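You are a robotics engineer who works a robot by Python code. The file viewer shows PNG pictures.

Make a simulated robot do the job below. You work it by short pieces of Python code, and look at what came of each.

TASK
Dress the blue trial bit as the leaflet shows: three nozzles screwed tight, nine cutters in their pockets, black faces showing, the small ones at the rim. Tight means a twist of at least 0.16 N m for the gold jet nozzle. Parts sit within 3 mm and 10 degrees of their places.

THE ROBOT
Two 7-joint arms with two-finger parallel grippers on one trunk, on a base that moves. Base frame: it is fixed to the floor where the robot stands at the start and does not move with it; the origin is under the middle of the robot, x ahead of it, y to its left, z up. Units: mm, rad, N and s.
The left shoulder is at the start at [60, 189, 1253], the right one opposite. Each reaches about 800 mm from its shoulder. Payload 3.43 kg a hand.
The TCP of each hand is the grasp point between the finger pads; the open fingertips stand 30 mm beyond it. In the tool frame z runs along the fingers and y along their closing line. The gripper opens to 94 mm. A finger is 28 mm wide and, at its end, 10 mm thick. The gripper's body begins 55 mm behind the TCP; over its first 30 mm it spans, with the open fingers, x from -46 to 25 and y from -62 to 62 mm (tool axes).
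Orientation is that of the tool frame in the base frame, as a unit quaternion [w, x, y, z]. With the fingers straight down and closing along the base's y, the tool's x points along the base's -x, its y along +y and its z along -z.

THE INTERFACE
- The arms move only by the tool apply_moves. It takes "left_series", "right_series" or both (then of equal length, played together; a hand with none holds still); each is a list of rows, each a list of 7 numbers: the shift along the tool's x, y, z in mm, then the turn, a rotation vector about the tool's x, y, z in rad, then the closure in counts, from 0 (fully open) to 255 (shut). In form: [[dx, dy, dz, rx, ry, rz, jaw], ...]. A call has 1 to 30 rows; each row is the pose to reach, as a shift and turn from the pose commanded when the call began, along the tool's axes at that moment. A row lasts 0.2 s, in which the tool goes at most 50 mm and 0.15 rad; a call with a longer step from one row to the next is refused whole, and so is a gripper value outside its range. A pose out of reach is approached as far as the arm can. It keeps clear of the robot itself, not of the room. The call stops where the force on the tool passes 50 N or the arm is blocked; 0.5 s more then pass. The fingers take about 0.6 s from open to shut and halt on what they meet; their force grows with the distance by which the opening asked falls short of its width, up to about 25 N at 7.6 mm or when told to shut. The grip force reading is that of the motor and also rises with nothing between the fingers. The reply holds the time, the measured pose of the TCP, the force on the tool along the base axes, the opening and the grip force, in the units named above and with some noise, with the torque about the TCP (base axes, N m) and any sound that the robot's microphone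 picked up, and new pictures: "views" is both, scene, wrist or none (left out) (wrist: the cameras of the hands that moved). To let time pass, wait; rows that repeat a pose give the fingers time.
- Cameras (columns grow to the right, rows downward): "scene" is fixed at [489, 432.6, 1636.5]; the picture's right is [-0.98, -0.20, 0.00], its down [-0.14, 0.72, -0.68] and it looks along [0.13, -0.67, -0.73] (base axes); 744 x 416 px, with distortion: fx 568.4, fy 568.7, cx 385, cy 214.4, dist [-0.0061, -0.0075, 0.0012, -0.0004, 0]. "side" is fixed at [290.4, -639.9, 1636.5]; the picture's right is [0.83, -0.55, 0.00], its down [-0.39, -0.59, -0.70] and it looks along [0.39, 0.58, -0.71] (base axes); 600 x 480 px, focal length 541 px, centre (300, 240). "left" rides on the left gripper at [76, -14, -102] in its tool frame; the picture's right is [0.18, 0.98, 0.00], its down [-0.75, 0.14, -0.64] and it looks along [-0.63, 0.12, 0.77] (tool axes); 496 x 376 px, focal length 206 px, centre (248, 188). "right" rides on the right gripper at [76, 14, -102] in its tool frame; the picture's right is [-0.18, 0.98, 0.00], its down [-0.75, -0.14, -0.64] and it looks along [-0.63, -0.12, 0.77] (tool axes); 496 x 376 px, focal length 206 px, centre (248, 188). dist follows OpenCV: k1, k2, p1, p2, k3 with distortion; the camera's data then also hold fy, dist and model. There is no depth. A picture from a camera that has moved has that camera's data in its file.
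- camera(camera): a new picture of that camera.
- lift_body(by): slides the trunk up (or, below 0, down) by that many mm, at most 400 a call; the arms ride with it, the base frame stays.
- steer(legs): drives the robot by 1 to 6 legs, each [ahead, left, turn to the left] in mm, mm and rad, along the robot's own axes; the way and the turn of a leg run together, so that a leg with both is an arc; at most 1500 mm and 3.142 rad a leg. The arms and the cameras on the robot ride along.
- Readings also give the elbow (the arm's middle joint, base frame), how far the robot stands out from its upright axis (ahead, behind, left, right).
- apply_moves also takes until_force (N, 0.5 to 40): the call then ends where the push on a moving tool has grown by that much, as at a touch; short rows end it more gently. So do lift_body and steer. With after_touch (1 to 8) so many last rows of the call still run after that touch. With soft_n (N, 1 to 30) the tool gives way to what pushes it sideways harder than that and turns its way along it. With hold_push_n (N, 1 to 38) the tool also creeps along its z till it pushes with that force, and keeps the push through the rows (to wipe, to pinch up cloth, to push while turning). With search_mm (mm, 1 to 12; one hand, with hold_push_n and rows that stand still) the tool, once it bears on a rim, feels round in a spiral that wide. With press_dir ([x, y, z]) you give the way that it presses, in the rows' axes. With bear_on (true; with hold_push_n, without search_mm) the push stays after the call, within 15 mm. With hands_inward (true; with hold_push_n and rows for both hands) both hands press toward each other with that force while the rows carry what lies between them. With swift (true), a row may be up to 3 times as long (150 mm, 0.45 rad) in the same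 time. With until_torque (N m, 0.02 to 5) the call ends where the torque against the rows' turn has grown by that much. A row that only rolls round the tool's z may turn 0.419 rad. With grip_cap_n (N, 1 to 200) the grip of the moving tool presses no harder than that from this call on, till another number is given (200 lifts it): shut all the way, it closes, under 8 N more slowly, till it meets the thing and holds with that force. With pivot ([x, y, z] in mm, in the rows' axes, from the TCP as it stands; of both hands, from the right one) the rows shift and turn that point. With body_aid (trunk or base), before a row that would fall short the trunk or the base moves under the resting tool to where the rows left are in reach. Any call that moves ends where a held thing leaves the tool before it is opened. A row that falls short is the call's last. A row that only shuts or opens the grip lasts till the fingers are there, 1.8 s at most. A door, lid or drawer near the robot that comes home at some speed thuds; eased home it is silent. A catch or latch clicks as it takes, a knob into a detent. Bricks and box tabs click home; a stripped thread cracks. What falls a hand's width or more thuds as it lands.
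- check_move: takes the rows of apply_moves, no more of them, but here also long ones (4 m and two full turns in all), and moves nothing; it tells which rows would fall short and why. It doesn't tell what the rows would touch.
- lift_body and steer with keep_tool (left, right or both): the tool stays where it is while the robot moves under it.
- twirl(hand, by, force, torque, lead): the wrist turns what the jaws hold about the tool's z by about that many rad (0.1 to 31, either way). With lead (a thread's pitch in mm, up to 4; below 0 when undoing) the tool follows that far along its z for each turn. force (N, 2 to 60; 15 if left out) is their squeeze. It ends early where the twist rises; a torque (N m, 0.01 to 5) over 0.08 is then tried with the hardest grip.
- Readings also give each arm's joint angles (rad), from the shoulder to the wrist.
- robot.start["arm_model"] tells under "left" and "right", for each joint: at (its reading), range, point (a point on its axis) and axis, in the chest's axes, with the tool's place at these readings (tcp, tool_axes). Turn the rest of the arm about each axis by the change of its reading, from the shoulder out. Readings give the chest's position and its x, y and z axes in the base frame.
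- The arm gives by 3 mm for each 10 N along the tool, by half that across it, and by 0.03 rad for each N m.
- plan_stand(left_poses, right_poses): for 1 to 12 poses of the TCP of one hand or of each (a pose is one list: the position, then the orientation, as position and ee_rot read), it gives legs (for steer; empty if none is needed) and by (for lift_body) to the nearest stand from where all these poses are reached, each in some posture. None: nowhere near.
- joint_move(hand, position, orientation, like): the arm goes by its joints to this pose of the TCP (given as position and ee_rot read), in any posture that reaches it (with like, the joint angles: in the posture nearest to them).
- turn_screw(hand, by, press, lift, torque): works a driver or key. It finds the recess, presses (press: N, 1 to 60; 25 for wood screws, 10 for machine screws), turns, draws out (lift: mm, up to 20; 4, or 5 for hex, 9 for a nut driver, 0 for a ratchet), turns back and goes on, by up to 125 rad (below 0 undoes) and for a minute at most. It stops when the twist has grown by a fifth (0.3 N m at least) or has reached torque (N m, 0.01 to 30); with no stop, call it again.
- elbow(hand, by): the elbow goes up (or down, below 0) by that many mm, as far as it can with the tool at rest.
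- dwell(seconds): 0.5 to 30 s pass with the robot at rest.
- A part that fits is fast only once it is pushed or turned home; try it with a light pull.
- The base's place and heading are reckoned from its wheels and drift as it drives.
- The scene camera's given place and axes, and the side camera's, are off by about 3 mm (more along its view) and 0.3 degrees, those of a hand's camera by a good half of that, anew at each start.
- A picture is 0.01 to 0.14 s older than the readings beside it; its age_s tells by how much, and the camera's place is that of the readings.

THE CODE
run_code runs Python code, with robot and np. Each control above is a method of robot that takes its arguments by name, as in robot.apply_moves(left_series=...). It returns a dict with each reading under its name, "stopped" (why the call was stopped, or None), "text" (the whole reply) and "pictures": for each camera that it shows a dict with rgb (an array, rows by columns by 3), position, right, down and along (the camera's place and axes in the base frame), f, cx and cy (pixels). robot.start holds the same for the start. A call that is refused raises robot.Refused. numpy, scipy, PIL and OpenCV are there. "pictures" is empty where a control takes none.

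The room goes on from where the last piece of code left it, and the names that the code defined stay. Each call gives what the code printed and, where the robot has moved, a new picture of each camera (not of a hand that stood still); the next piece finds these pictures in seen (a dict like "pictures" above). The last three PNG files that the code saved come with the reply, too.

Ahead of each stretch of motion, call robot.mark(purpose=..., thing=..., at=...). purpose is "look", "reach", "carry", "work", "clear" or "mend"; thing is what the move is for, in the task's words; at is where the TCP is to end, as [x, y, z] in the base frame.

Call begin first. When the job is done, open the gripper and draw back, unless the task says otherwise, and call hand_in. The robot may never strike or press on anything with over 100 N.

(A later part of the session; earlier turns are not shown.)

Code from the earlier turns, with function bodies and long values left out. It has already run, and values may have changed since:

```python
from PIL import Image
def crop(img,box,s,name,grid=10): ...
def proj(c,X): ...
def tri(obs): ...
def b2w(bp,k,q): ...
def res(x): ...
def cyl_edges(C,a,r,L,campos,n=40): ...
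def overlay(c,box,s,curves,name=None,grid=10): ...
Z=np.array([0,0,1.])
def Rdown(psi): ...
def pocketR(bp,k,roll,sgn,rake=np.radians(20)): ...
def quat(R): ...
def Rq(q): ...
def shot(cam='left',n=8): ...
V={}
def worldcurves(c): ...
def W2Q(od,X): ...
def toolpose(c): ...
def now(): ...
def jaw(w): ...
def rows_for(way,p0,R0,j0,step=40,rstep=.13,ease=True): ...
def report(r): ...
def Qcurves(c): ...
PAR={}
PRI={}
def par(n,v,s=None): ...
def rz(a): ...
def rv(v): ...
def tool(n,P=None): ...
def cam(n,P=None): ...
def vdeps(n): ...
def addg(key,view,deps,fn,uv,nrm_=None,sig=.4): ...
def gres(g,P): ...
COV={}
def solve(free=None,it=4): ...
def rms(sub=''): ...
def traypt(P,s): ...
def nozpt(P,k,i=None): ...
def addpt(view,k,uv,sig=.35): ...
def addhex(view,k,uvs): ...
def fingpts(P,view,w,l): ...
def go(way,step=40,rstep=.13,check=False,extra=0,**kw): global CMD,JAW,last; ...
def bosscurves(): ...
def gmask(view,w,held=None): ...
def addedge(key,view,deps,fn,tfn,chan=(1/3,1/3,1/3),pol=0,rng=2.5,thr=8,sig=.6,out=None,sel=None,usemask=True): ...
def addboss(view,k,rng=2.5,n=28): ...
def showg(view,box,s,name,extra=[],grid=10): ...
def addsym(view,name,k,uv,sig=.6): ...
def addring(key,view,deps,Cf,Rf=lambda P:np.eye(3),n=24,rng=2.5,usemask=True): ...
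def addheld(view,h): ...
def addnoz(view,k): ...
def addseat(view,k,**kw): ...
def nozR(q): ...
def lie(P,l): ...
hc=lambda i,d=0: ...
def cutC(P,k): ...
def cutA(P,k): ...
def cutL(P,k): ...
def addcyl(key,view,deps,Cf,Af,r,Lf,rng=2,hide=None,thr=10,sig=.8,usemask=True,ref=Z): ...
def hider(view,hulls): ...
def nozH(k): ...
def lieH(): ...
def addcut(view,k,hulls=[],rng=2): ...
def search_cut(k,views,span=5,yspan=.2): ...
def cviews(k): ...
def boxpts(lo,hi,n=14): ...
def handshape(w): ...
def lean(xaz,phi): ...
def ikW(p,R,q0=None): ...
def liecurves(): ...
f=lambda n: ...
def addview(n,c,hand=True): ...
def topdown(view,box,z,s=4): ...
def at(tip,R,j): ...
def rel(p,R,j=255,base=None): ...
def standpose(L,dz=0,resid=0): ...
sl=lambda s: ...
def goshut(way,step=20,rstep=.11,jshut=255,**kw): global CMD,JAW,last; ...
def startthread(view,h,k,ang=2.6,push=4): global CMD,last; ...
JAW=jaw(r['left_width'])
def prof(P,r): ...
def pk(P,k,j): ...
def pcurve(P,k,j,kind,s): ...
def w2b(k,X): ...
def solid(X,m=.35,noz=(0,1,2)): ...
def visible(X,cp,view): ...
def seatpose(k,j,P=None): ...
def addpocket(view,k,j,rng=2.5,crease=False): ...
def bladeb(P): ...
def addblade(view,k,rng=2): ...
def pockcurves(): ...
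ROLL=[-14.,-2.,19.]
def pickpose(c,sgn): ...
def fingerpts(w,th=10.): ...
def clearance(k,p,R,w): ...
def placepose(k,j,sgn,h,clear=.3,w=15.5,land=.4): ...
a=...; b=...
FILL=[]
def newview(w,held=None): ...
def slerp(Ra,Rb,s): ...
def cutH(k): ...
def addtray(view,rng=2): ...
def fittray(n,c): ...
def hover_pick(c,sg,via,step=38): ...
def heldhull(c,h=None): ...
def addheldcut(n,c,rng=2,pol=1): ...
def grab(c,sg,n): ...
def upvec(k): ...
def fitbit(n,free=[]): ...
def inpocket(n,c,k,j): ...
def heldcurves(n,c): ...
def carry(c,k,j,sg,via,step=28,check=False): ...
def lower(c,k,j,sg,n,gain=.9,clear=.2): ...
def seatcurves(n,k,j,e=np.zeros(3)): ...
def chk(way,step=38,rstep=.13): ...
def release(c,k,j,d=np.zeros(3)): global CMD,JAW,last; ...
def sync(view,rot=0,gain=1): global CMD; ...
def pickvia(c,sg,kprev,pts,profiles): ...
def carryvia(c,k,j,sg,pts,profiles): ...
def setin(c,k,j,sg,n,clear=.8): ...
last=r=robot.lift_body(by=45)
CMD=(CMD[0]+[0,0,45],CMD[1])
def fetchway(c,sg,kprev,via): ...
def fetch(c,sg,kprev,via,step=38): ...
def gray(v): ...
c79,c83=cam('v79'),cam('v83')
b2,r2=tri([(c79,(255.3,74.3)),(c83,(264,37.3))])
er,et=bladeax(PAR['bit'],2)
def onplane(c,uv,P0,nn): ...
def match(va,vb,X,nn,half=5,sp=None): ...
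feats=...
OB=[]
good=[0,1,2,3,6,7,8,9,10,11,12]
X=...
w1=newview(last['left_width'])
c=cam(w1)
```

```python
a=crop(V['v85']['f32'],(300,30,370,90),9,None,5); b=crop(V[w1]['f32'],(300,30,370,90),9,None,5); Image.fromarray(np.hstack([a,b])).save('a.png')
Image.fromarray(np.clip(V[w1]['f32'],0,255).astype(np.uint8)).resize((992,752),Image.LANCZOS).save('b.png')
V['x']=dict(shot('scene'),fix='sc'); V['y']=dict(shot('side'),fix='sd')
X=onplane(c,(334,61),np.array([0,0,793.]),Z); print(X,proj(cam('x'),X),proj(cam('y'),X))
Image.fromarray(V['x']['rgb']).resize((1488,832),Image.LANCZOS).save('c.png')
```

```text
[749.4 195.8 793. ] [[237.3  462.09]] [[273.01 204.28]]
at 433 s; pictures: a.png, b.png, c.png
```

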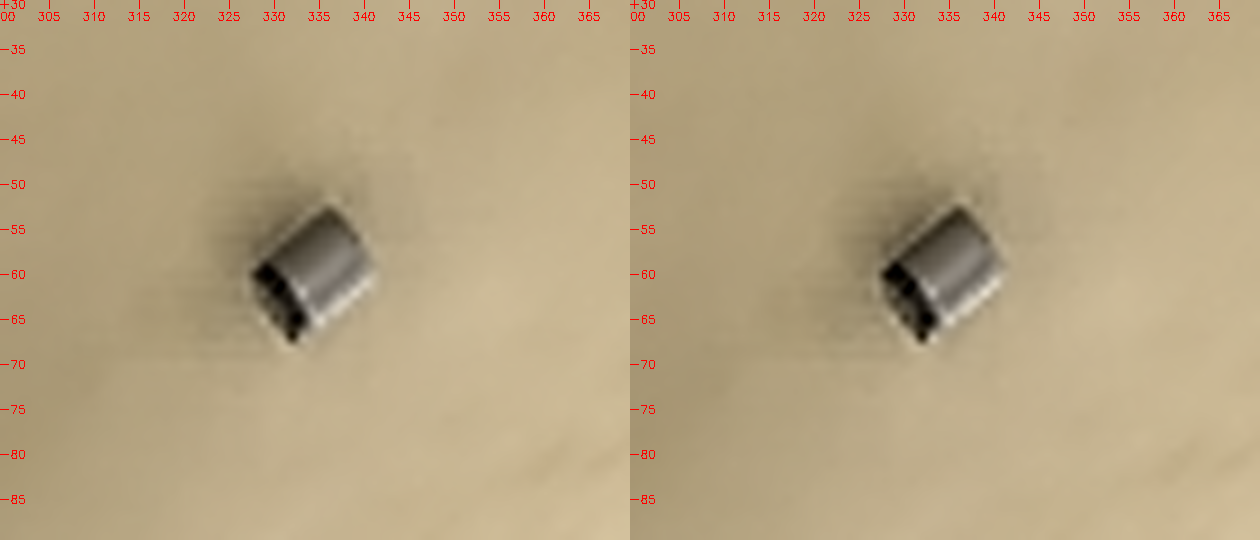

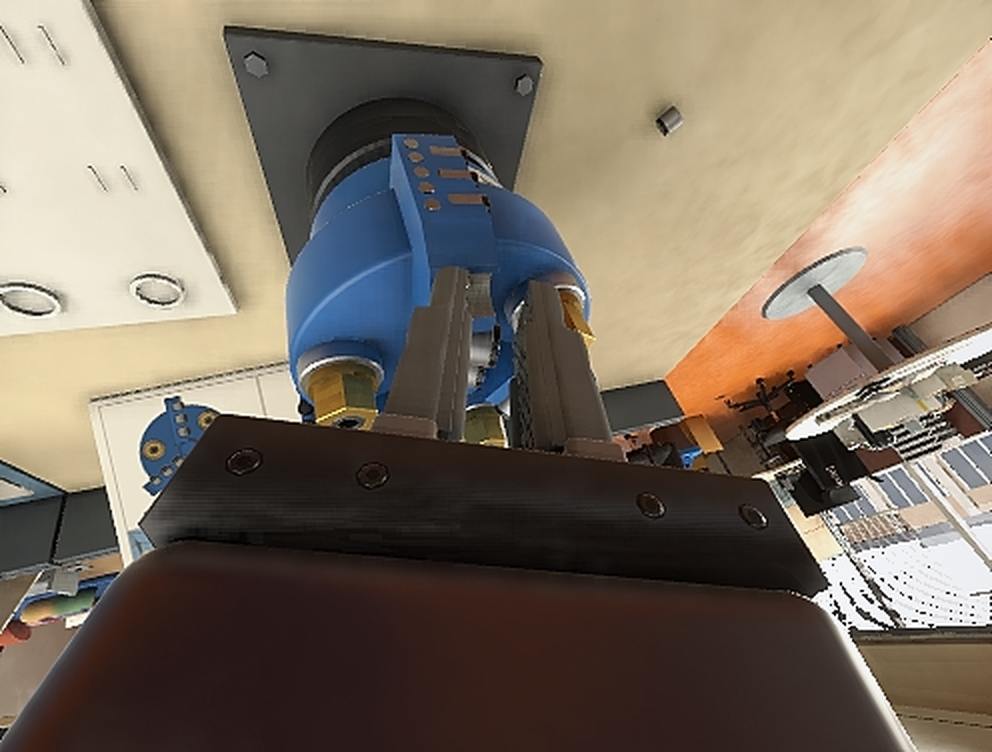

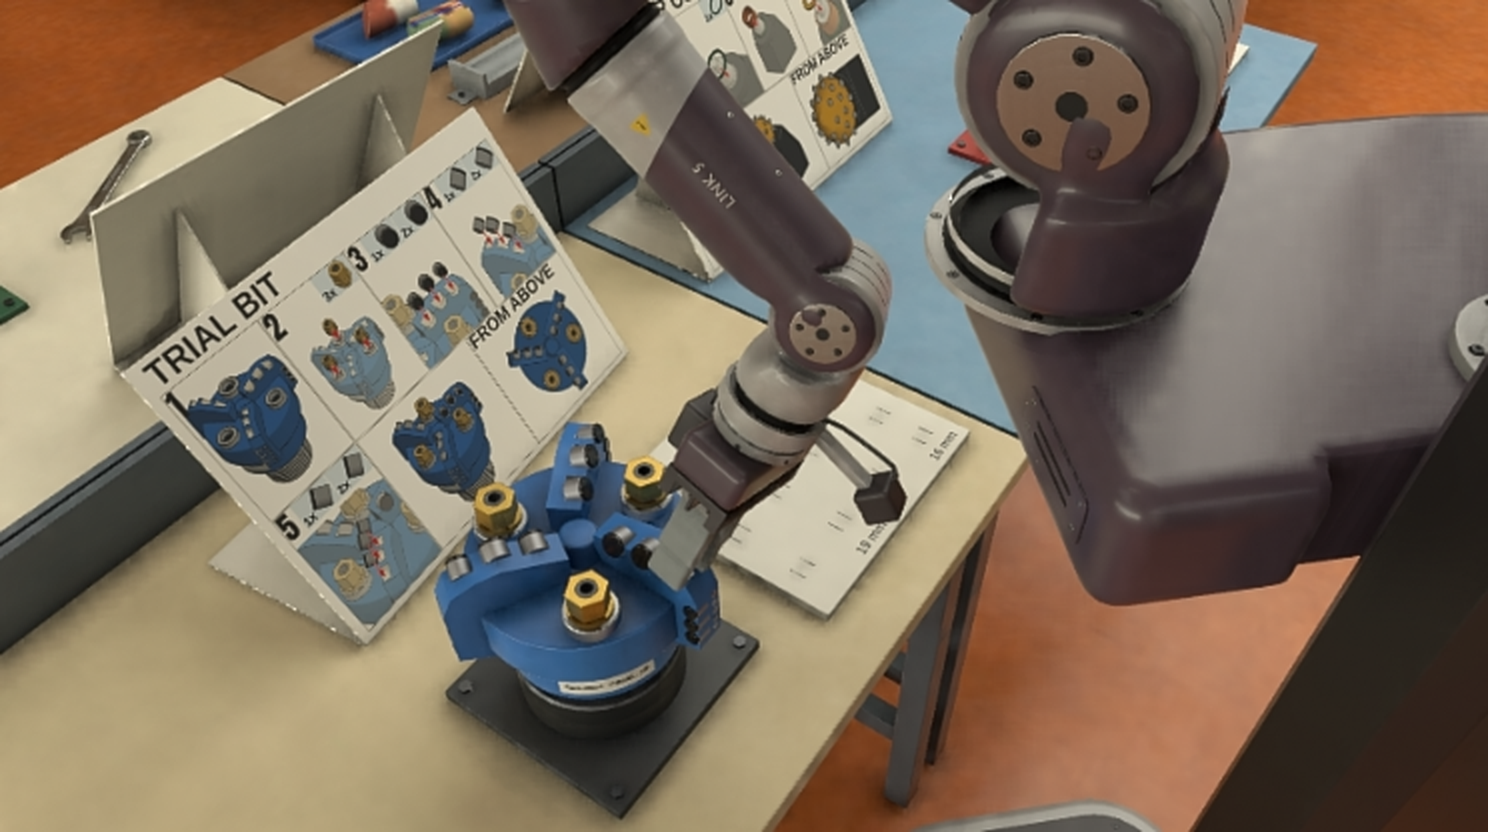

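```python
print(PAR['cL'],PAR['fing'],PAR['pr2'],PAR['pz2'],[pk(PAR,k,2) for k in range(3)],PAR['hc4'],PAR['hc9'],PAR['hc5'])
```

```text
[15.32 15.07] [13.73 30.03  0.89] [36.03 63.02 88.93] [0.   0.02 0.01] [(np.float64(85.04643085124357), np.float64(989.9770941441641), np.float64(13.113353530706194), np.float64(8.38813188975127), np.float64(0.3500493258984838)), (np.float64(87.01316555703136), np.float64(989.1852946312058), np.float64(13.113353530706194), np.float64(8.38813188975127), np.float64(0.3500493258984838)), (np.float64(88.93088973811865), np.float64(988.4260515197634), np.float64(13.113353530706194), np.float64(8.38813188975127), np.float64(0.3500493258984838))] [ 1.35  0.   33.25] [ 0.27 -0.   32.6 ] [ 0.32  0.   32.69]
at 433 s; pictures: none, as the robot has not moved
```

```python
# pose of the present view from the tracked marks
for v in ('v85',w1):
    for i in good:
        X,_=OB[i]; ub,s,q=match('v83',v,X,feats[i][2],feats[i][3])
        if q>.7: addg(v+'.t%d'%i,v,[],lambda P,X=X:X,ub,sig=.3)
    solve(['d_'+v],4); print(v,PAR['d_'+v][:3],tool(v)[0])
p,R=tool(w1); print('finger over blade',clearance(2,p,R,19.5+.5))
c=cam(w1)
fC=lambda P:np.array([P['fall'][0],P['fall'][1],P['fall'][3]]); fA=lambda P:np.array([np.cos(P['fall'][2]),np.sin(P['fall'][2]),0])
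X=onplane(c,(334.3,59.7),np.array([0,0,791.]),Z)
best=[]
for yaw in np.radians(np.arange(-180,0,10)):
    a=np.array([np.cos(yaw),np.sin(yaw),0]); u=proj(c,np.array([X+a*7.5,X-a*7.5])); d=u[0]-u[1]; best.append((round(np.degrees(yaw)),np.round(d,1)))
print(X,best)
Image.fromarray(np.hstack([crop(V['v79']['f32'],(110,30,150,70),14,None,5),crop(V['v83']['f32'],(110,0,150,40),14,None,5)])).save('b.png')
crop(V['x']['f32'],(215,325,390,416),7,'c.png',10)
```

```text
v85 [0.52 0.52 0.14] [ 630.86   -9.01 1024.2 ]
v86 [ 0.57  0.51 -0.04] [ 630.9    -9.01 1024.02]
finger over blade 0.5964285418915551
[749.72 198.21 791.  ] [(-180, array([ 1.8, -9. ])), (-170, array([ 0.3, -8.3])), (-160, array([-1.2, -7.4])), (-150, array([-2.7, -6.2])), (-140, array([-4. , -4.9])), (-130, array([-5.3, -3.4])), (-120, array([-6.4, -1.8])), (-110, array([-7.3, -0.2])), (-100, array([-8. ,  1.5])), (-90, array([-8.5,  3.1])), (-80, array([-8.7,  4.6])), (-70, array([-8.6,  6. ])), (-60, array([-8.2,  7.1])), (-50, array([-7.7,  8.1])), (-40, array([-6.8,  8.8])), (-30, array([-5.8,  9.3])), (-20, array([-4.6,  9.5])), (-10, array([-3.3,  9.4]))]
at 433 s; pictures: b.png, c.png
```

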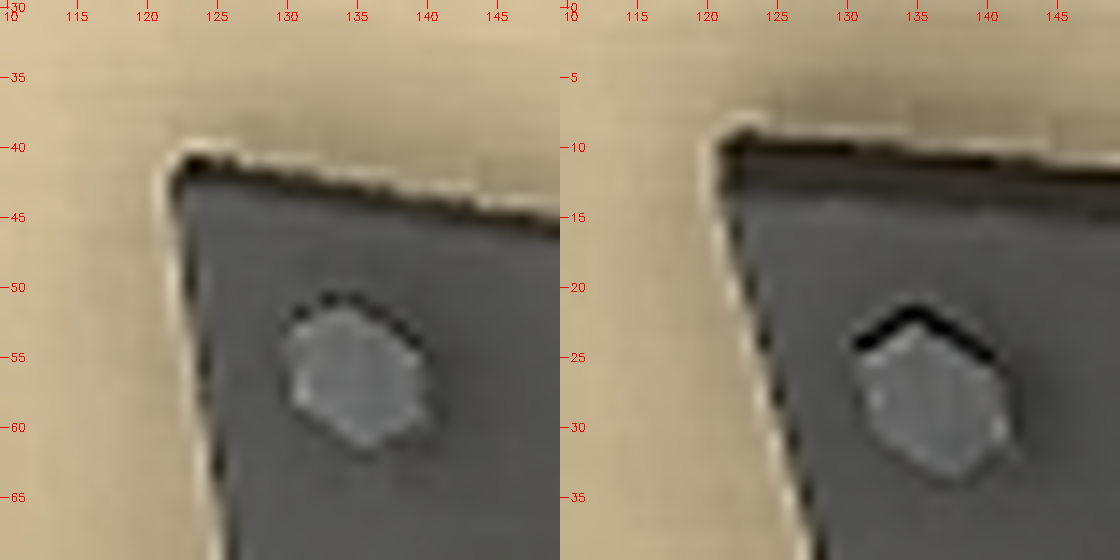

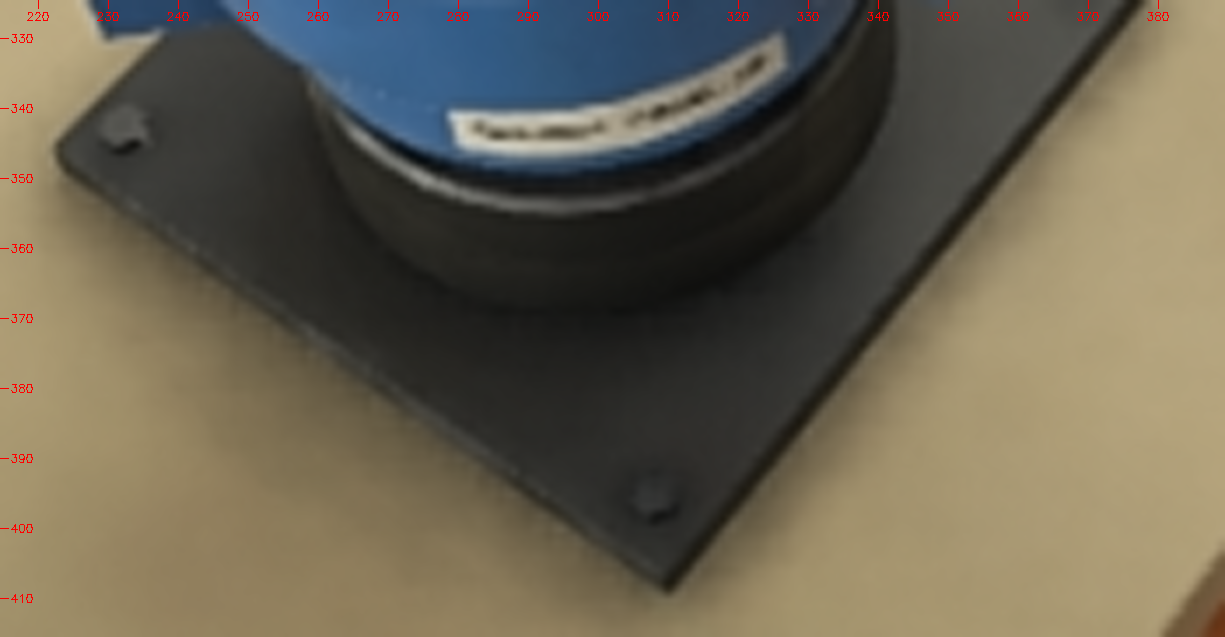

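```python
print(tri([(c79,(122.3,40.6)),(c83,(121.8,9.0))]),tri([(c79,(121.8,42.8)),(c83,(121.0,12.8))]))
par('fall',[749.7,198.2,np.radians(-58),790.],[50,50,1,3])
def addfall(v,rg): addcyl(v+'.fall',v,['fall'],fC,fA,8.,lambda P:15.07,rg)
for rg in(2,1.5,1.2): addfall(w1,rg); solve(['fall'],3)
print(PAR['fall'],np.degrees(PAR['fall'][2]),COV['fall']); rms(w1+'.fall')
overlay(cam(w1),(318,43,352,77),20,[(cyl_edges(fC(PAR),fA(PAR),8,15.07,cam(w1)['position'])[0],(0,255,0))],'a.png',5)
# reach
ROLL[2]=22.
for sg in(1,-1):
    Rp=Rdown(PAR['fall'][2]+(np.pi if sg<0 else 0)); pp=fC(PAR)+[0,0,33.4]
    for rake in (10,):
      for roll in (22,19,16):
        R2=pocketR(PAR['bit'],2,np.radians(roll),sg,np.radians(rake)); C,a=seatpose(2,2); p2=C+[0,0,3]-R2@np.array([0,0,33.4])
        if sg>0: print(sg,rake,roll,p2,chk([(CMD[0]+upvec(2)*15,CMD[1],JAW),(p2-R2[:,2]*20,R2,JAW),(p2,R2,JAW)]))
```

```text
(array([605.92, -83.86, 783.19]), [array([0.5, 0.1]), array([-0.5, -0.1])]) (array([607.14, -85.16, 789.28]), [array([0.1, 0. ]), array([-0.1, -0. ])])
[752.62 200.04  -1.1  787.43] -63.20724007826041 [2.13 1.94 0.05 2.78]
v86.fall:0.50
1 10 22 [ 630.04   -3.53 1019.72] every row is in reach
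1 10 19 [ 631.52   -4.22 1020.32] every row is in reach
1 10 16 [ 633.05   -4.91 1020.84] every row is in reach
at 433 s; pictures: scene, side, a.png
```

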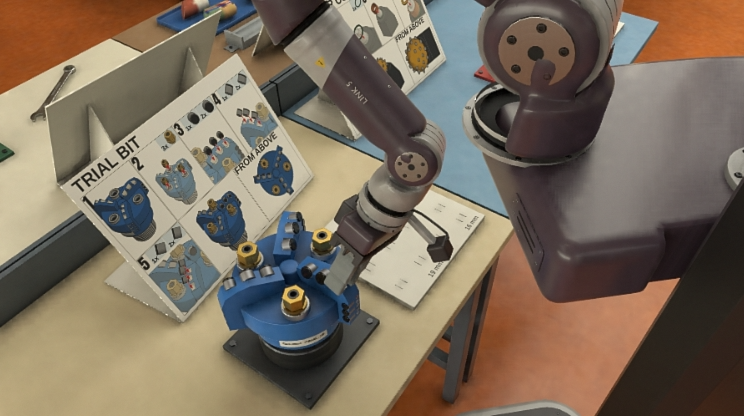

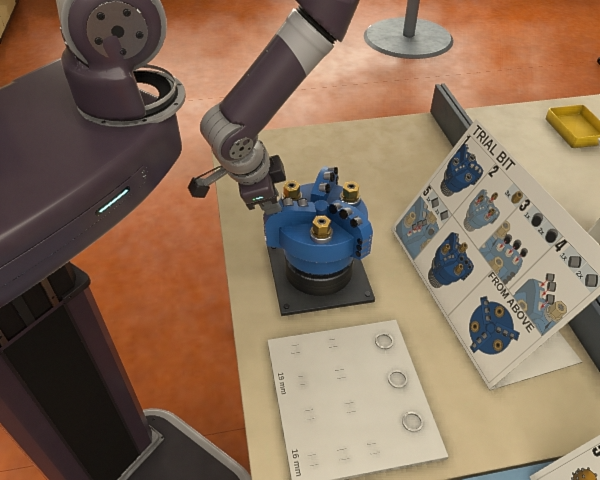

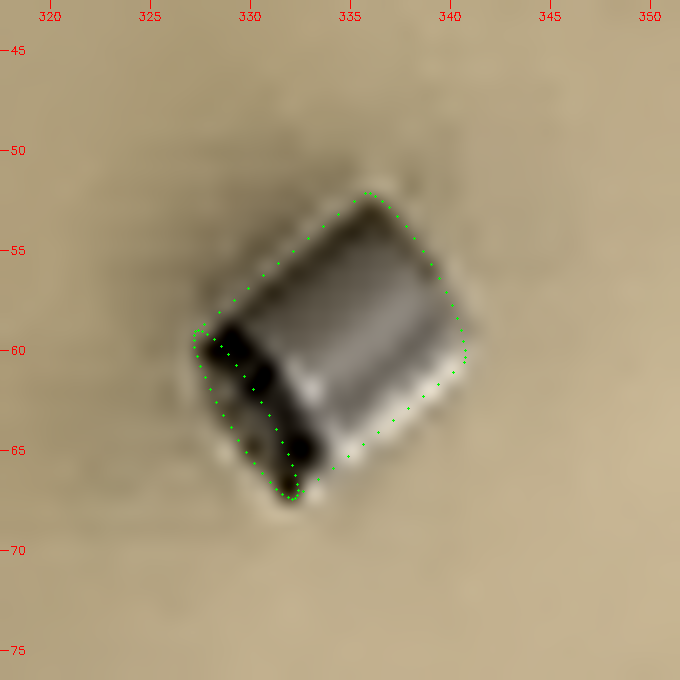

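```python
PRI['fall'][0][3]=790.; PRI['fall'][1][3]=1.5; solve(['fall'],3); print(PAR['fall'])
pp=fC(PAR)+[0,0,33.4]; p0,R0=CMD; yaw=np.degrees(PAR['fall'][2])
def turnway(psi1,pts=[(635,40,1065),(690,150,1040),(742,196,950)],fr=(.15,.5,.85)):
    out=[(p0+upvec(2)*24,R0,JAW)]; Rv=Rdown(np.radians(69))
    for i,(q,s) in enumerate(zip(pts,fr)):
        Rz=Rdown(np.radians(69+(psi1-69)*s)); tilt=slerp(R0,Rv,min(1,.5+.5*i))@Rv.T
        out.append((np.array(q,float),(Rv@Rv.T if i else tilt)@Rz,jaw(28)))
    R=Rdown(np.radians(psi1)); return out+[(pp+[0,0,66],R,jaw(28)),(pp+[0,0,30],R,jaw(28))],R
for psi1 in (yaw,yaw+360,yaw+180):
    way,R=turnway(psi1)
    try: print(round(psi1),len(rows_for(way,p0,R0,JAW,38,.14)),chk(way+[(pp,R,JAW)],60,.2)[:600])
    except Exception as ex: print(psi1,ex)
```

```text
[751.22 198.77  -1.09 789.29]
-63 20 left hand would fall short: row 13, 14, 15 (row 13: joint 7 at its end (1 is at the shoulder); short by 17.0 mm and 0.087 rad; another posture of the arm reaches the last pose; with body_aid the robot looks for a place from which the rows are in reach)
297 32 left hand would fall short: row 17, 18, 19, 20, 21, 22, 23 (row 17: joint 3, 5 at its end (1 is at the shoulder); short by 9.0 mm and 3.473 rad; another posture of the arm reaches the last pose; with body_aid the robot looks for a place from which the rows are in reach)
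117 13 every row is in reach
at 433 s; pictures: scene, side
```

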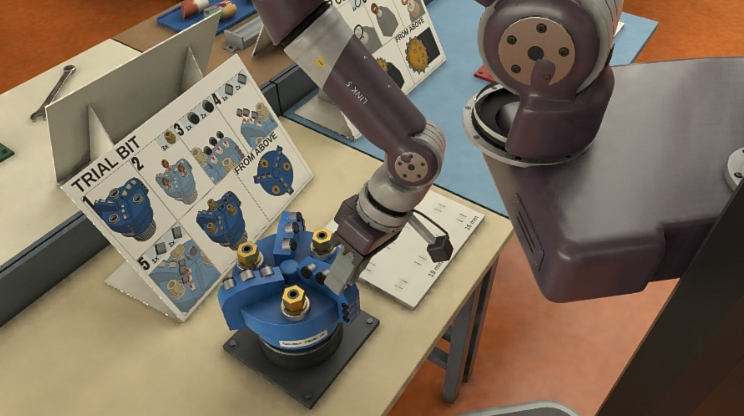

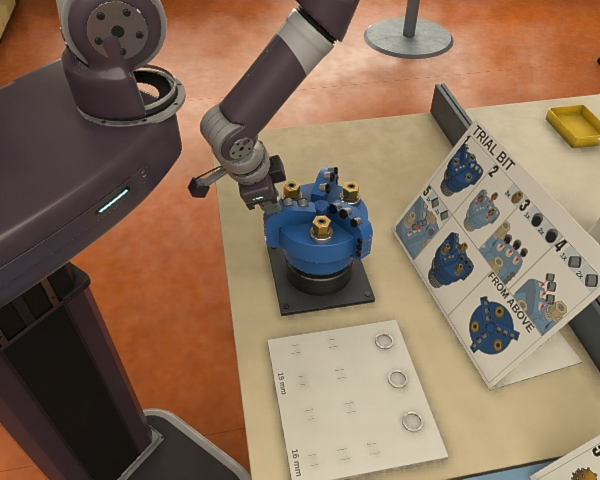

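```python
def leanway(psi1,roll,pts=[(635,40,1065),(690,150,1040),(742,196,950)],fr=(.15,.5,.85),h=33.4):
    way,R=turnway(psi1,pts,fr); L=rv([0,np.radians(roll),0]); R=R@L; p=fC(PAR)-R[:,2]*h
    way=way[:-2]; way[-1]=(way[-1][0]+(-R[:,2]-Z)*100*np.array([1,1,0]),way[-1][1]@rv([0,np.radians(roll)*.8,0]),way[-1][2])
    return way+[(p-R[:,2]*66,R,jaw(28)),(p-R[:,2]*30,R,jaw(28))],p,R
for roll in(-20,-10,10,20):
    way,p,R=leanway(yaw,roll); print(roll,R[:,2],chk(way+[(p,R,JAW)],45,.14)[:170])
# other side, all the way to the pocket
way,p,R=leanway(yaw+180,0); R2=pocketR(PAR['bit'],2,np.radians(22),-1,np.radians(10)); C,a=seatpose(2,2); p2=C+[0,0,3]-R2[:,2]*33.4
w2=way+[(p,R,JAW),(p+[0,0,60],R,JAW),(np.array([715,165,1000.]),slerp(R,R2,.35),JAW),(np.array([650,60,1065.]),slerp(R,R2,.8),JAW),(p2+[0,0,35],R2,JAW),(p2,R2,JAW)]
print(chk(w2,70,.22))
print(robot.start['arm_model']['left'])
```

```text
-20 [-0.3  -0.16 -0.94] left hand would fall short: row 11, 13, 14, 15, 16, 17, 18, 19, 20, 21 (row 11: the arm can't take that pose from this posture; short by 8.0 mm and 0.052 rad; no clear po
-10 [-0.15 -0.08 -0.98] left hand would fall short: row 11, 12, 13, 14, 15, 16, 17, 18, 19, 20 (row 11: the arm can't take that pose from this posture; short by 5.0 mm and 0.035 rad; another pos
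10 [ 0.15  0.08 -0.98] every row is in reach
20 [ 0.3   0.16 -0.94] left hand would fall short: row 18, 19, 20 (row 18: joint 3, 5 at its end (1 is at the shoulder); short by 12.0 mm and 0.07 rad; another posture of the arm reaches the la
left hand would fall short: row 19, 20 (row 19: joint 3, 5 at its end (1 is at the shoulder); short by 29.0 mm and 5.149 rad; another posture of the arm reaches the last pose; with body_aid the robot looks for a place from which the rows are in reach)
{'at': [-0.599, 0.20141, 0.15464, 1.90538, 0.0, 0.88034, 0.59882], 'range': [[-2.25147, 2.25147], [-0.31416, 2.70526], [-0.45379, 1.65806], [0.03491, 2.56563], [-2.86234, 2.86234], [-2.00713, 0.95993], [-3.00197, 3.00197]], 'point': [[59.2, 189.6, -99.7], [59.1, 189.7, 0.3], [85.2, 171.9, 155.9], [157.7, 122.5, 292.7], [231.0, 72.4, 264.4], [348.2, -7.7, 147.4], [348.3, -7.7, 77.4]], 'axis': [[-0.0007, 0.0007, 1.0], [0.5638, 0.8259, -0.0002], [0.5638, 0.8259, -0.0002], [0.5638, 0.8259, -0.0002], [-0.6372, 0.4351, 0.6362], [0.5638, 0.8259, -0.0002], [-0.0007, 0.0006, 1.0]], 'slides': [False, False, False, False, False, False, False], 'tcp': [348.4, -7.8, -57.6], 'tool_axes': [[-1.0, 0.0001, -0.0007], [0.0001, 1.0, -0.0006], [0.0007, -0.0006, -1.0]]}
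at 433 s; pictures: scene, side
```

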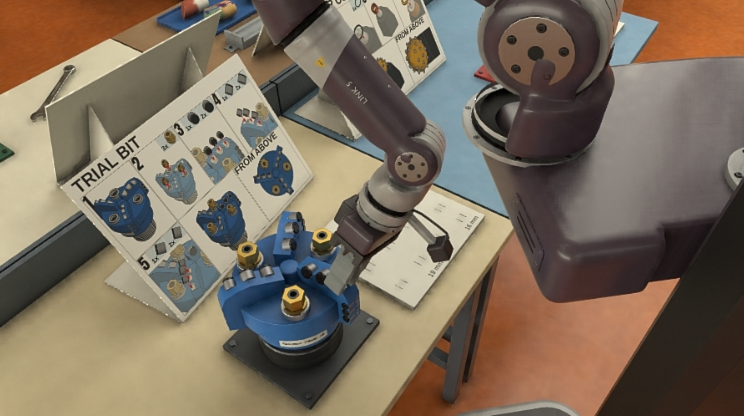

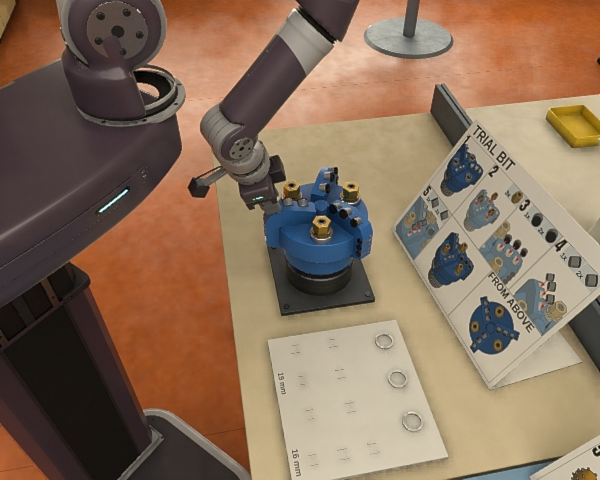

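```python
for roll,dy in((6,0),(8,-5),(10,-5),(12,-5),(12,-10),(14,0)):
    way,p,R=leanway(yaw+dy,roll); print(roll,dy,chk(way+[(p,R,JAW)],40,.14)[:150])
way,p,R=leanway(yaw,10); R2=pocketR(PAR['bit'],2,np.radians(22),1,np.radians(10)); p2=C+[0,0,3]-R2[:,2]*33.4
w2=way+[(p,R,JAW),(p+[0,0,60],R,JAW),(np.array([710,170,1000.]),slerp(R,R2,.4),JAW),(np.array([645,60,1065.]),slerp(R,R2,.85),JAW),(p2+[0,0,35],R2,JAW),(p2,R2,JAW)]
print(chk(w2,75,.24))
# the cutter in the pocket for several rakes: resting on the front lip, gap to the back wall, finger over the blade
def lippose(k,j,rake,gap,lift=0,r=8.,Lc=15.2):
    rc,zc,L,rp,be=pk(PAR,k,j); lip=np.array([0,zc-rp/np.cos(be)]); floor=L-rp*np.tan(be); a=np.array([np.cos(rake),np.sin(rake)]); u=np.array([-a[1],a[0]])
    c=lip-a*(floor-gap-Lc/2)+u*(r+lift); return b2w(PAR['bit'],k,[rc,c[0],c[1]]),-c[0]
for rk in(20,12,10,8,6,4):
    for hz in(33,33.5,34):
        Cc,mg=lippose(2,2,np.radians(rk),.6); R2=pocketR(PAR['bit'],2,np.radians(22),1,np.radians(rk)); p2=np.ravel(Cc)-R2[:,2]*hz
        print(rk,hz,'weight behind lip %.1f'%mg,'finger over blade %.2f / open %.2f'%(clearance(2,p2,R2,15.2),clearance(2,p2,R2,19.5)))
```

```text
6 0 every row is in reach
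8 -5 every row is in reach
10 -5 every row is in reach
12 -5 every row is in reach
12 -10 every row is in reach
14 0 every row is in reach
every row is in reach
20 33 weight behind lip 4.5 finger over blade -5.52 / open -6.25
20 33.5 weight behind lip 4.5 finger over blade -5.01 / open -5.74
20 34 weight behind lip 4.5 finger over blade -4.50 / open -5.23
12 33 weight behind lip 3.5 finger over blade -2.35 / open -2.80
12 33.5 weight behind lip 3.5 finger over blade -1.82 / open -2.27
12 34 weight behind lip 3.5 finger over blade -1.29 / open -1.74
10 33 weight behind lip 3.2 finger over blade -1.59 / open -1.96
10 33.5 weight behind lip 3.2 finger over blade -1.06 / open -1.43
10 34 weight behind lip 3.2 finger over blade -0.53 / open -0.90
8 33 weight behind lip 2.9 finger over blade -0.84 / open -1.14
8 33.5 weight behind lip 2.9 finger over blade -0.30 / open -0.60
8 34 weight behind lip 2.9 finger over blade 0.23 / open -0.07
6 33 weight behind lip 2.7 finger over blade -0.10 / open -0.33
6 33.5 weight behind lip 2.7 finger over blade 0.43 / open 0.21
6 34 weight behind lip 2.7 finger over blade 0.97 / open 0.74
4 33 weight behind lip 2.4 finger over blade 0.60 / open 0.45
4 33.5 weight behind lip 2.4 finger over blade 1.13 / open 0.98
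4 34 weight behind lip 2.4 finger over blade 1.67 / open 1.52
at 433 s; pictures: scene, side
```

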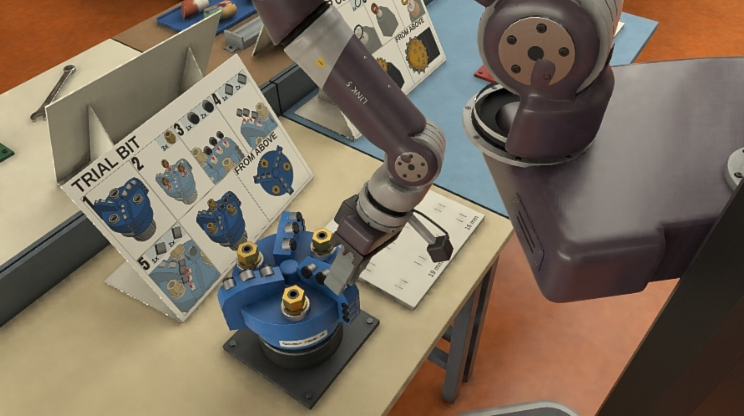

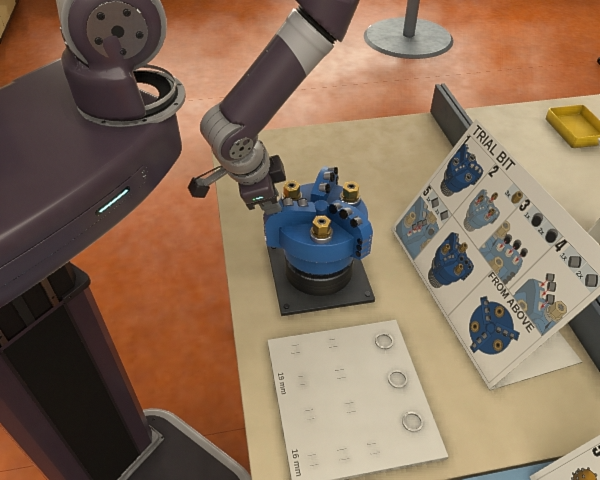

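```python
PRI['fall'][0][3]=789.3; solve(['fall'],3)
way,p,R=leanway(yaw,8,h=33.5); t=chk(way+[(p,R,JAW)],36,.13); print(t)
if 'every row' in t:
    robot.mark(purpose='mend',thing='cutter',at=list(map(float,p)))
    r=go(way,step=36,rstep=.13,extra=1); n=newview(28)
    cc=cam(n); print(proj(cc,fC(PAR)))
    overlay(cc,(200,85,300,185),9,[(cyl_edges(fC(PAR),fA(PAR),8,15.07,cc['position'])[0],(0,255,0))],'a.png',5)
```

```text
every row is in reach
stop: None | p [744.44 193.53 852.08] psi -62.5 z [0.127, 0.048, -0.991] w 27.3 gf 0.0 F [0.4, 0.5, -0.5] T [0.0, 0.03, -0.02] q [1.841, 1.707, -0.059, 1.475, -0.328, -0.119, -2.991] chest z 1391.9
    left joints allow a turn about the tool's z of: [0.0, -6.109]
    err [ 0.56 -1.65  0.58] [-0.93 -0.22  0.17]
[[242.96 132.69]]
at 439 s; pictures: scene, left, side, a.png
```

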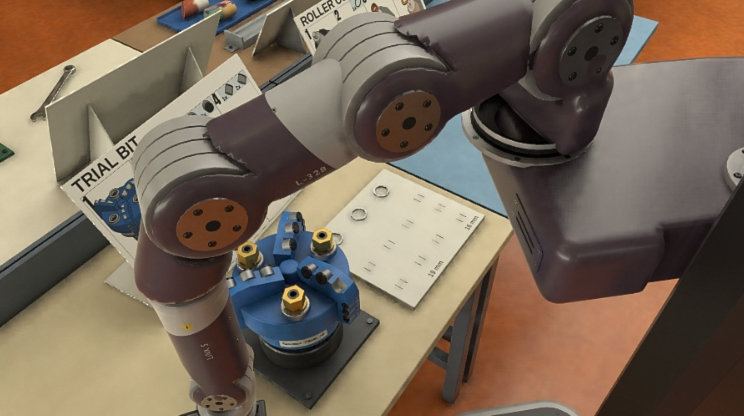

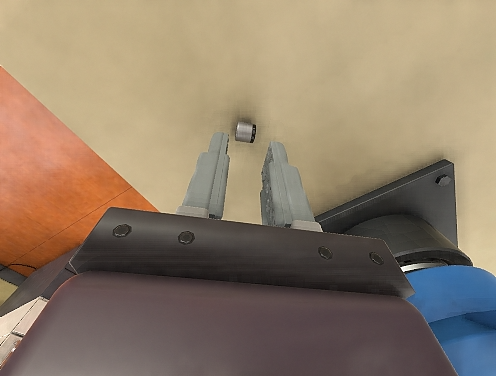

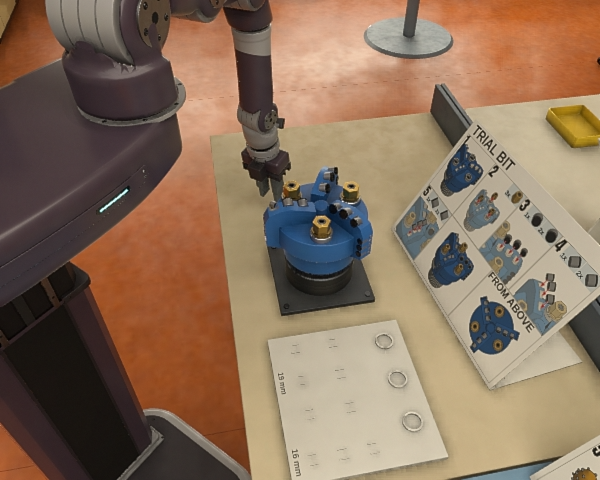

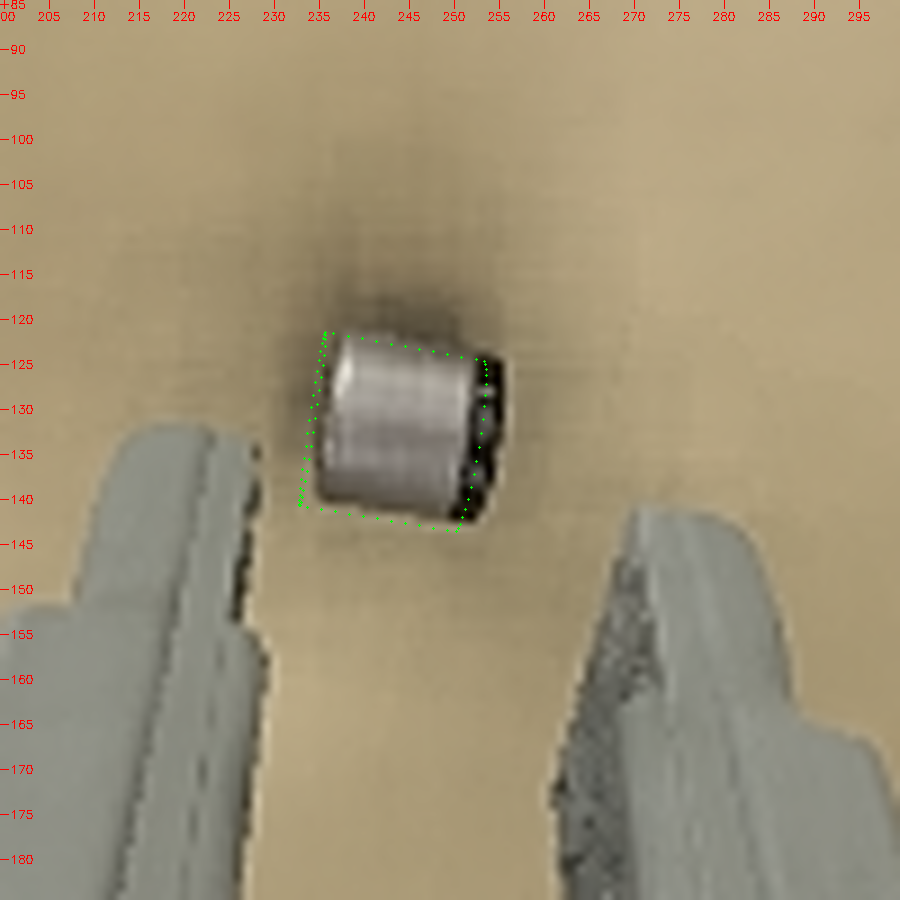

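```python
print(proj(cc,b2))
Image.fromarray(crop(V[n]['f32'],(420,150,470,200),14,None,5)).save('b.png')
def addfall2(v,rg):
    def fr(P):
        a=fA(P); e1=np.cross(a,Z); return np.c_[a,e1,np.cross(a,e1)]
    c=cam(v); X,D,K=cyl_edges(fC(PAR),fA(PAR),8.,15.07,c['position'],32); l=(X-fC(PAR))@fr(PAR); m_=K>0; l=l[m_]; D=D[m_]
    fn=lambda P,s=1: fC(P)+(l*s)@fr(P).T
    addedge(v+'.fall',v,['fall'],fn,lambda P:D,(.6,.9,-.5),1,rg,8,.6,out=lambda P:fn(P,1.03))
for rg in(3,2,1.2): addfall2(n,rg); solve(['fall','d_'+n],3)
print(PAR['fall'],np.degrees(PAR['fall'][2]),COV['fall'],PAR['d_'+n],COV['d_'+n]); rms(n+'.fall'); rms(w1+'.fall')
pt,Rt=tool(n); print('in tool',Rt.T@(fC(PAR)-pt), 'axis off',np.degrees(np.arcsin(Rt[:,0]@fA(PAR))),np.degrees(np.arcsin(Rt[:,2]@fA(PAR))), proj(cam(n),b2))
showg(n,(215,105,275,160),14,'a.png',[(cyl_edges(fC(PAR),fA(PAR),8,15.07,cam(n)['position'])[0],(255,255,0))],5)
```

```text
[[290.27 244.54]]
[751.68 199.12  -1.1  788.9 ] -63.16049787804084 [0.61 0.56 0.02 0.78] [-1.73  0.34 -0.88 -0.    0.    0.  ] [0.73 0.68 0.91 0.   0.   0.  ]
v87.fall:0.52
v86.fall:0.52
in tool [ 1.89 -1.54 63.11] axis off -0.7680138093087017 0.8403361891507185 [[291.65 244.37]]
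at 439 s; pictures: b.png, a.png
```

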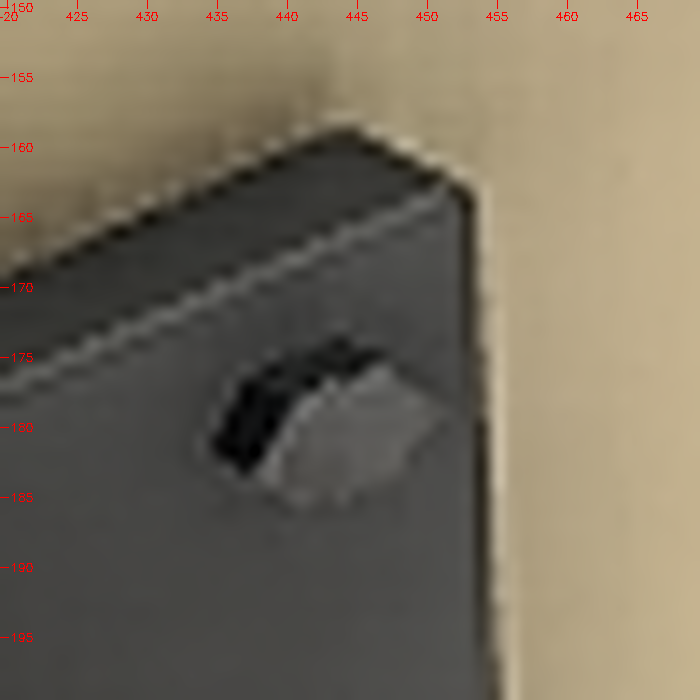

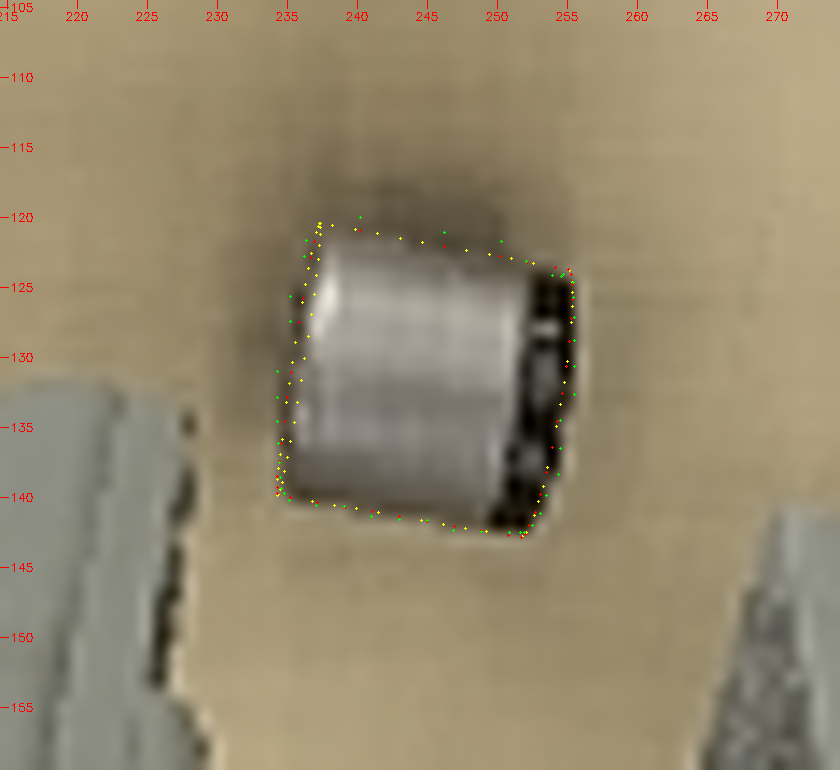

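```python
cen=np.r_[PAR['bit'][:2],0]; flip=lambda X,z: np.array([2*cen[0]-X[0],2*cen[1]-X[1],z])
for X,u in ((flip([622.2,-77.4],794.5),(444.6,181.0)),(flip([607.14,-85.16],789.3),(453.2,162.8)),(flip([607.14,-85.16],781.2),(444.2,158.3))):
    print(X,proj(cam(n),X)[0],u)
    addg(n+'.p%d'%X[2],n,[],lambda P,X=X:X,np.array(u),sig=.7)
solve(['fall','d_'+n],3); pt,Rt=tool(n); print(PAR['fall'],PAR['d_'+n],COV['d_'+n],'in tool',Rt.T@(fC(PAR)-pt))
Rg=Rdown(np.radians(-62.0))@rv([0,np.radians(10),0]); pg=fC(PAR)-Rg[:,2]*33.4
cm=CMD; sync(n,0,1); CMD=(CMD[0],tool(n)[1]); print(chk([(pg-Rg[:,2]*12,Rg,jaw(26)),(pg,Rg,jaw(25))],10)); CMD=cm
print(last['left_position'],CMD[0],V[n]['T'][0])
```

```text
[834.5   16.28 794.5 ] [443.87 178.62] (444.6, 181.0)
[849.56  24.04 789.3 ] [451.33 160.8 ] (453.2, 162.8)
[849.56  24.04 781.2 ] [444.15 157.33] (444.2, 158.3)
[752.37 199.78  -1.1  788.02] [-1.09  0.91 -2.    0.    0.    0.  ] [0.4  0.45 0.5  0.   0.   0.  ] in tool [ 1.99 -1.55 62.89]
  sync [-0.53 -0.74 -1.41] [-0.91 -0.2   0.2 ]
left hand would fall short: row 2 (row 2: joint 3, 7 at its end (1 is at the shoulder); short by 10.0 mm and 0.035 rad; another posture of the arm reaches the last pose; with body_aid the robot looks for a place from which the rows are in reach)
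[744.3, 195.0, 850.9] [743.88 195.18 851.5 ] [744.44 193.53 852.08]
at 439 s; pictures: scene, side
```

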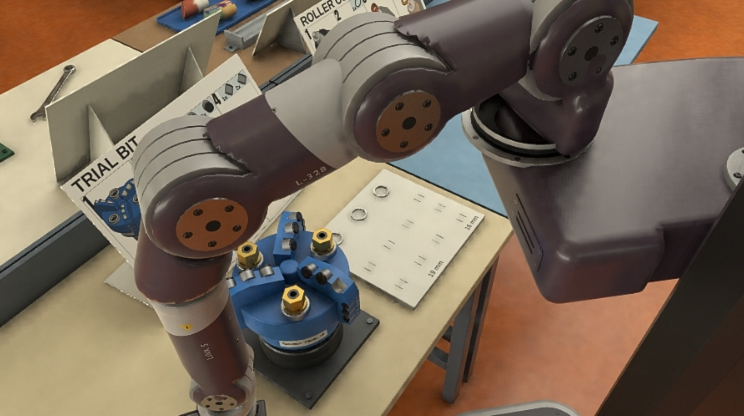

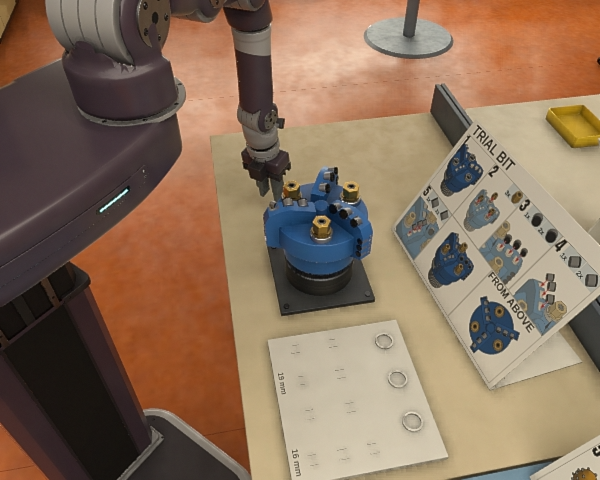

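```python
cm=CMD; CMD=(tool(n)[0],cm[1])
for psi_,roll in((-63,8),(-62,8),(-61,8),(-60,8),(-59,8),(-61,10),(-59,10),(-61,12),(-61,6),(-59,6),(-57,8)):
    Rg=Rdown(np.radians(psi_))@rv([0,np.radians(roll),0]); pg=fC(PAR)-Rg[:,2]*33.4
    print(psi_,roll,chk([(pg-Rg[:,2]*12,Rg,jaw(26)),(pg,Rg,jaw(25))],10)[:130])
CMD=cm
```

```text
-63 8 every row is in reach
-62 8 every row is in reach
-61 8 every row is in reach
-60 8 every row is in reach
-59 8 every row is in reach
-61 10 every row is in reach
-59 10 every row is in reach
-61 12 every row is in reach
-61 6 every row is in reach
-59 6 every row is in reach
-57 8 every row is in reach
at 439 s; pictures: scene, side
```

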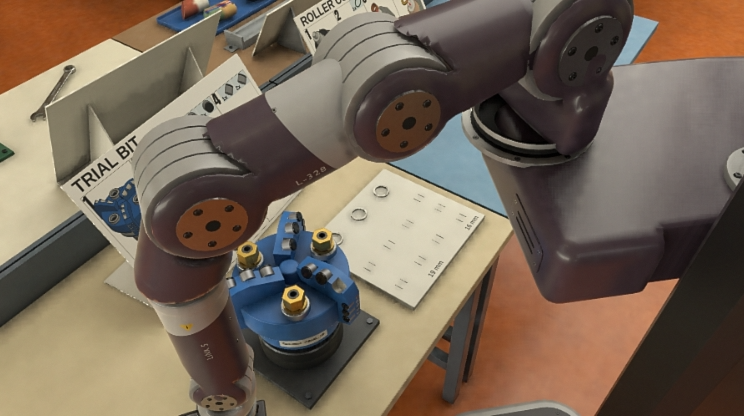

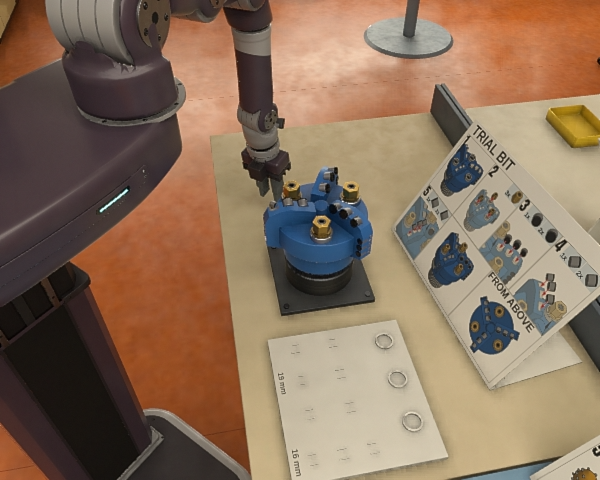

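```python
sync(n,0,.9)
Rg=Rdown(np.radians(-60.7))@rv([0,np.radians(8),0]); pg=fC(PAR)-Rg[:,2]*33.3
goshut([(pg-Rg[:,2]*12,Rg,jaw(26)),(pg,Rg,jaw(25))],step=12)
m=newview(last['left_width'],heldhull('c5')); cc=cam(m); pt,Rt=tool(m); print('from readings',Rt.T@(fC(PAR)-pt))
for X in (flip([622.2,-77.4],794.5),flip([607.14,-85.16],789.3),flip([607.14,-85.16],781.2)): print(proj(cc,X))
a=crop(V[m]['f32'],(205,105,295,185),9,'a.png',5); crop(V[m]['f32'],(440,160,496,216),14,'b.png',5)
```

```text
sync [-0.53 -0.74 -1.41] [-0.91 -0.2   0.2 ]
stop: None | p [747.8  197.35 823.88] psi -60.7 z [0.123, 0.067, -0.99] w 15.3 gf 25.6 F [-0.1, 0.2, 1.3] T [0.01, 0.01, -0.01] q [1.831, 1.803, -0.049, 1.325, -0.278, -0.079, -3.0] chest z 1391.9
    left joints allow a turn about the tool's z of: [0.175, -6.109]
from readings [ 0.11  0.05 36.23]
[[463.88 207.84]]
[[473.09 188.95]]
[[464.48 184.14]]
at 441 s; pictures: scene, left, side, a.png, b.png
```

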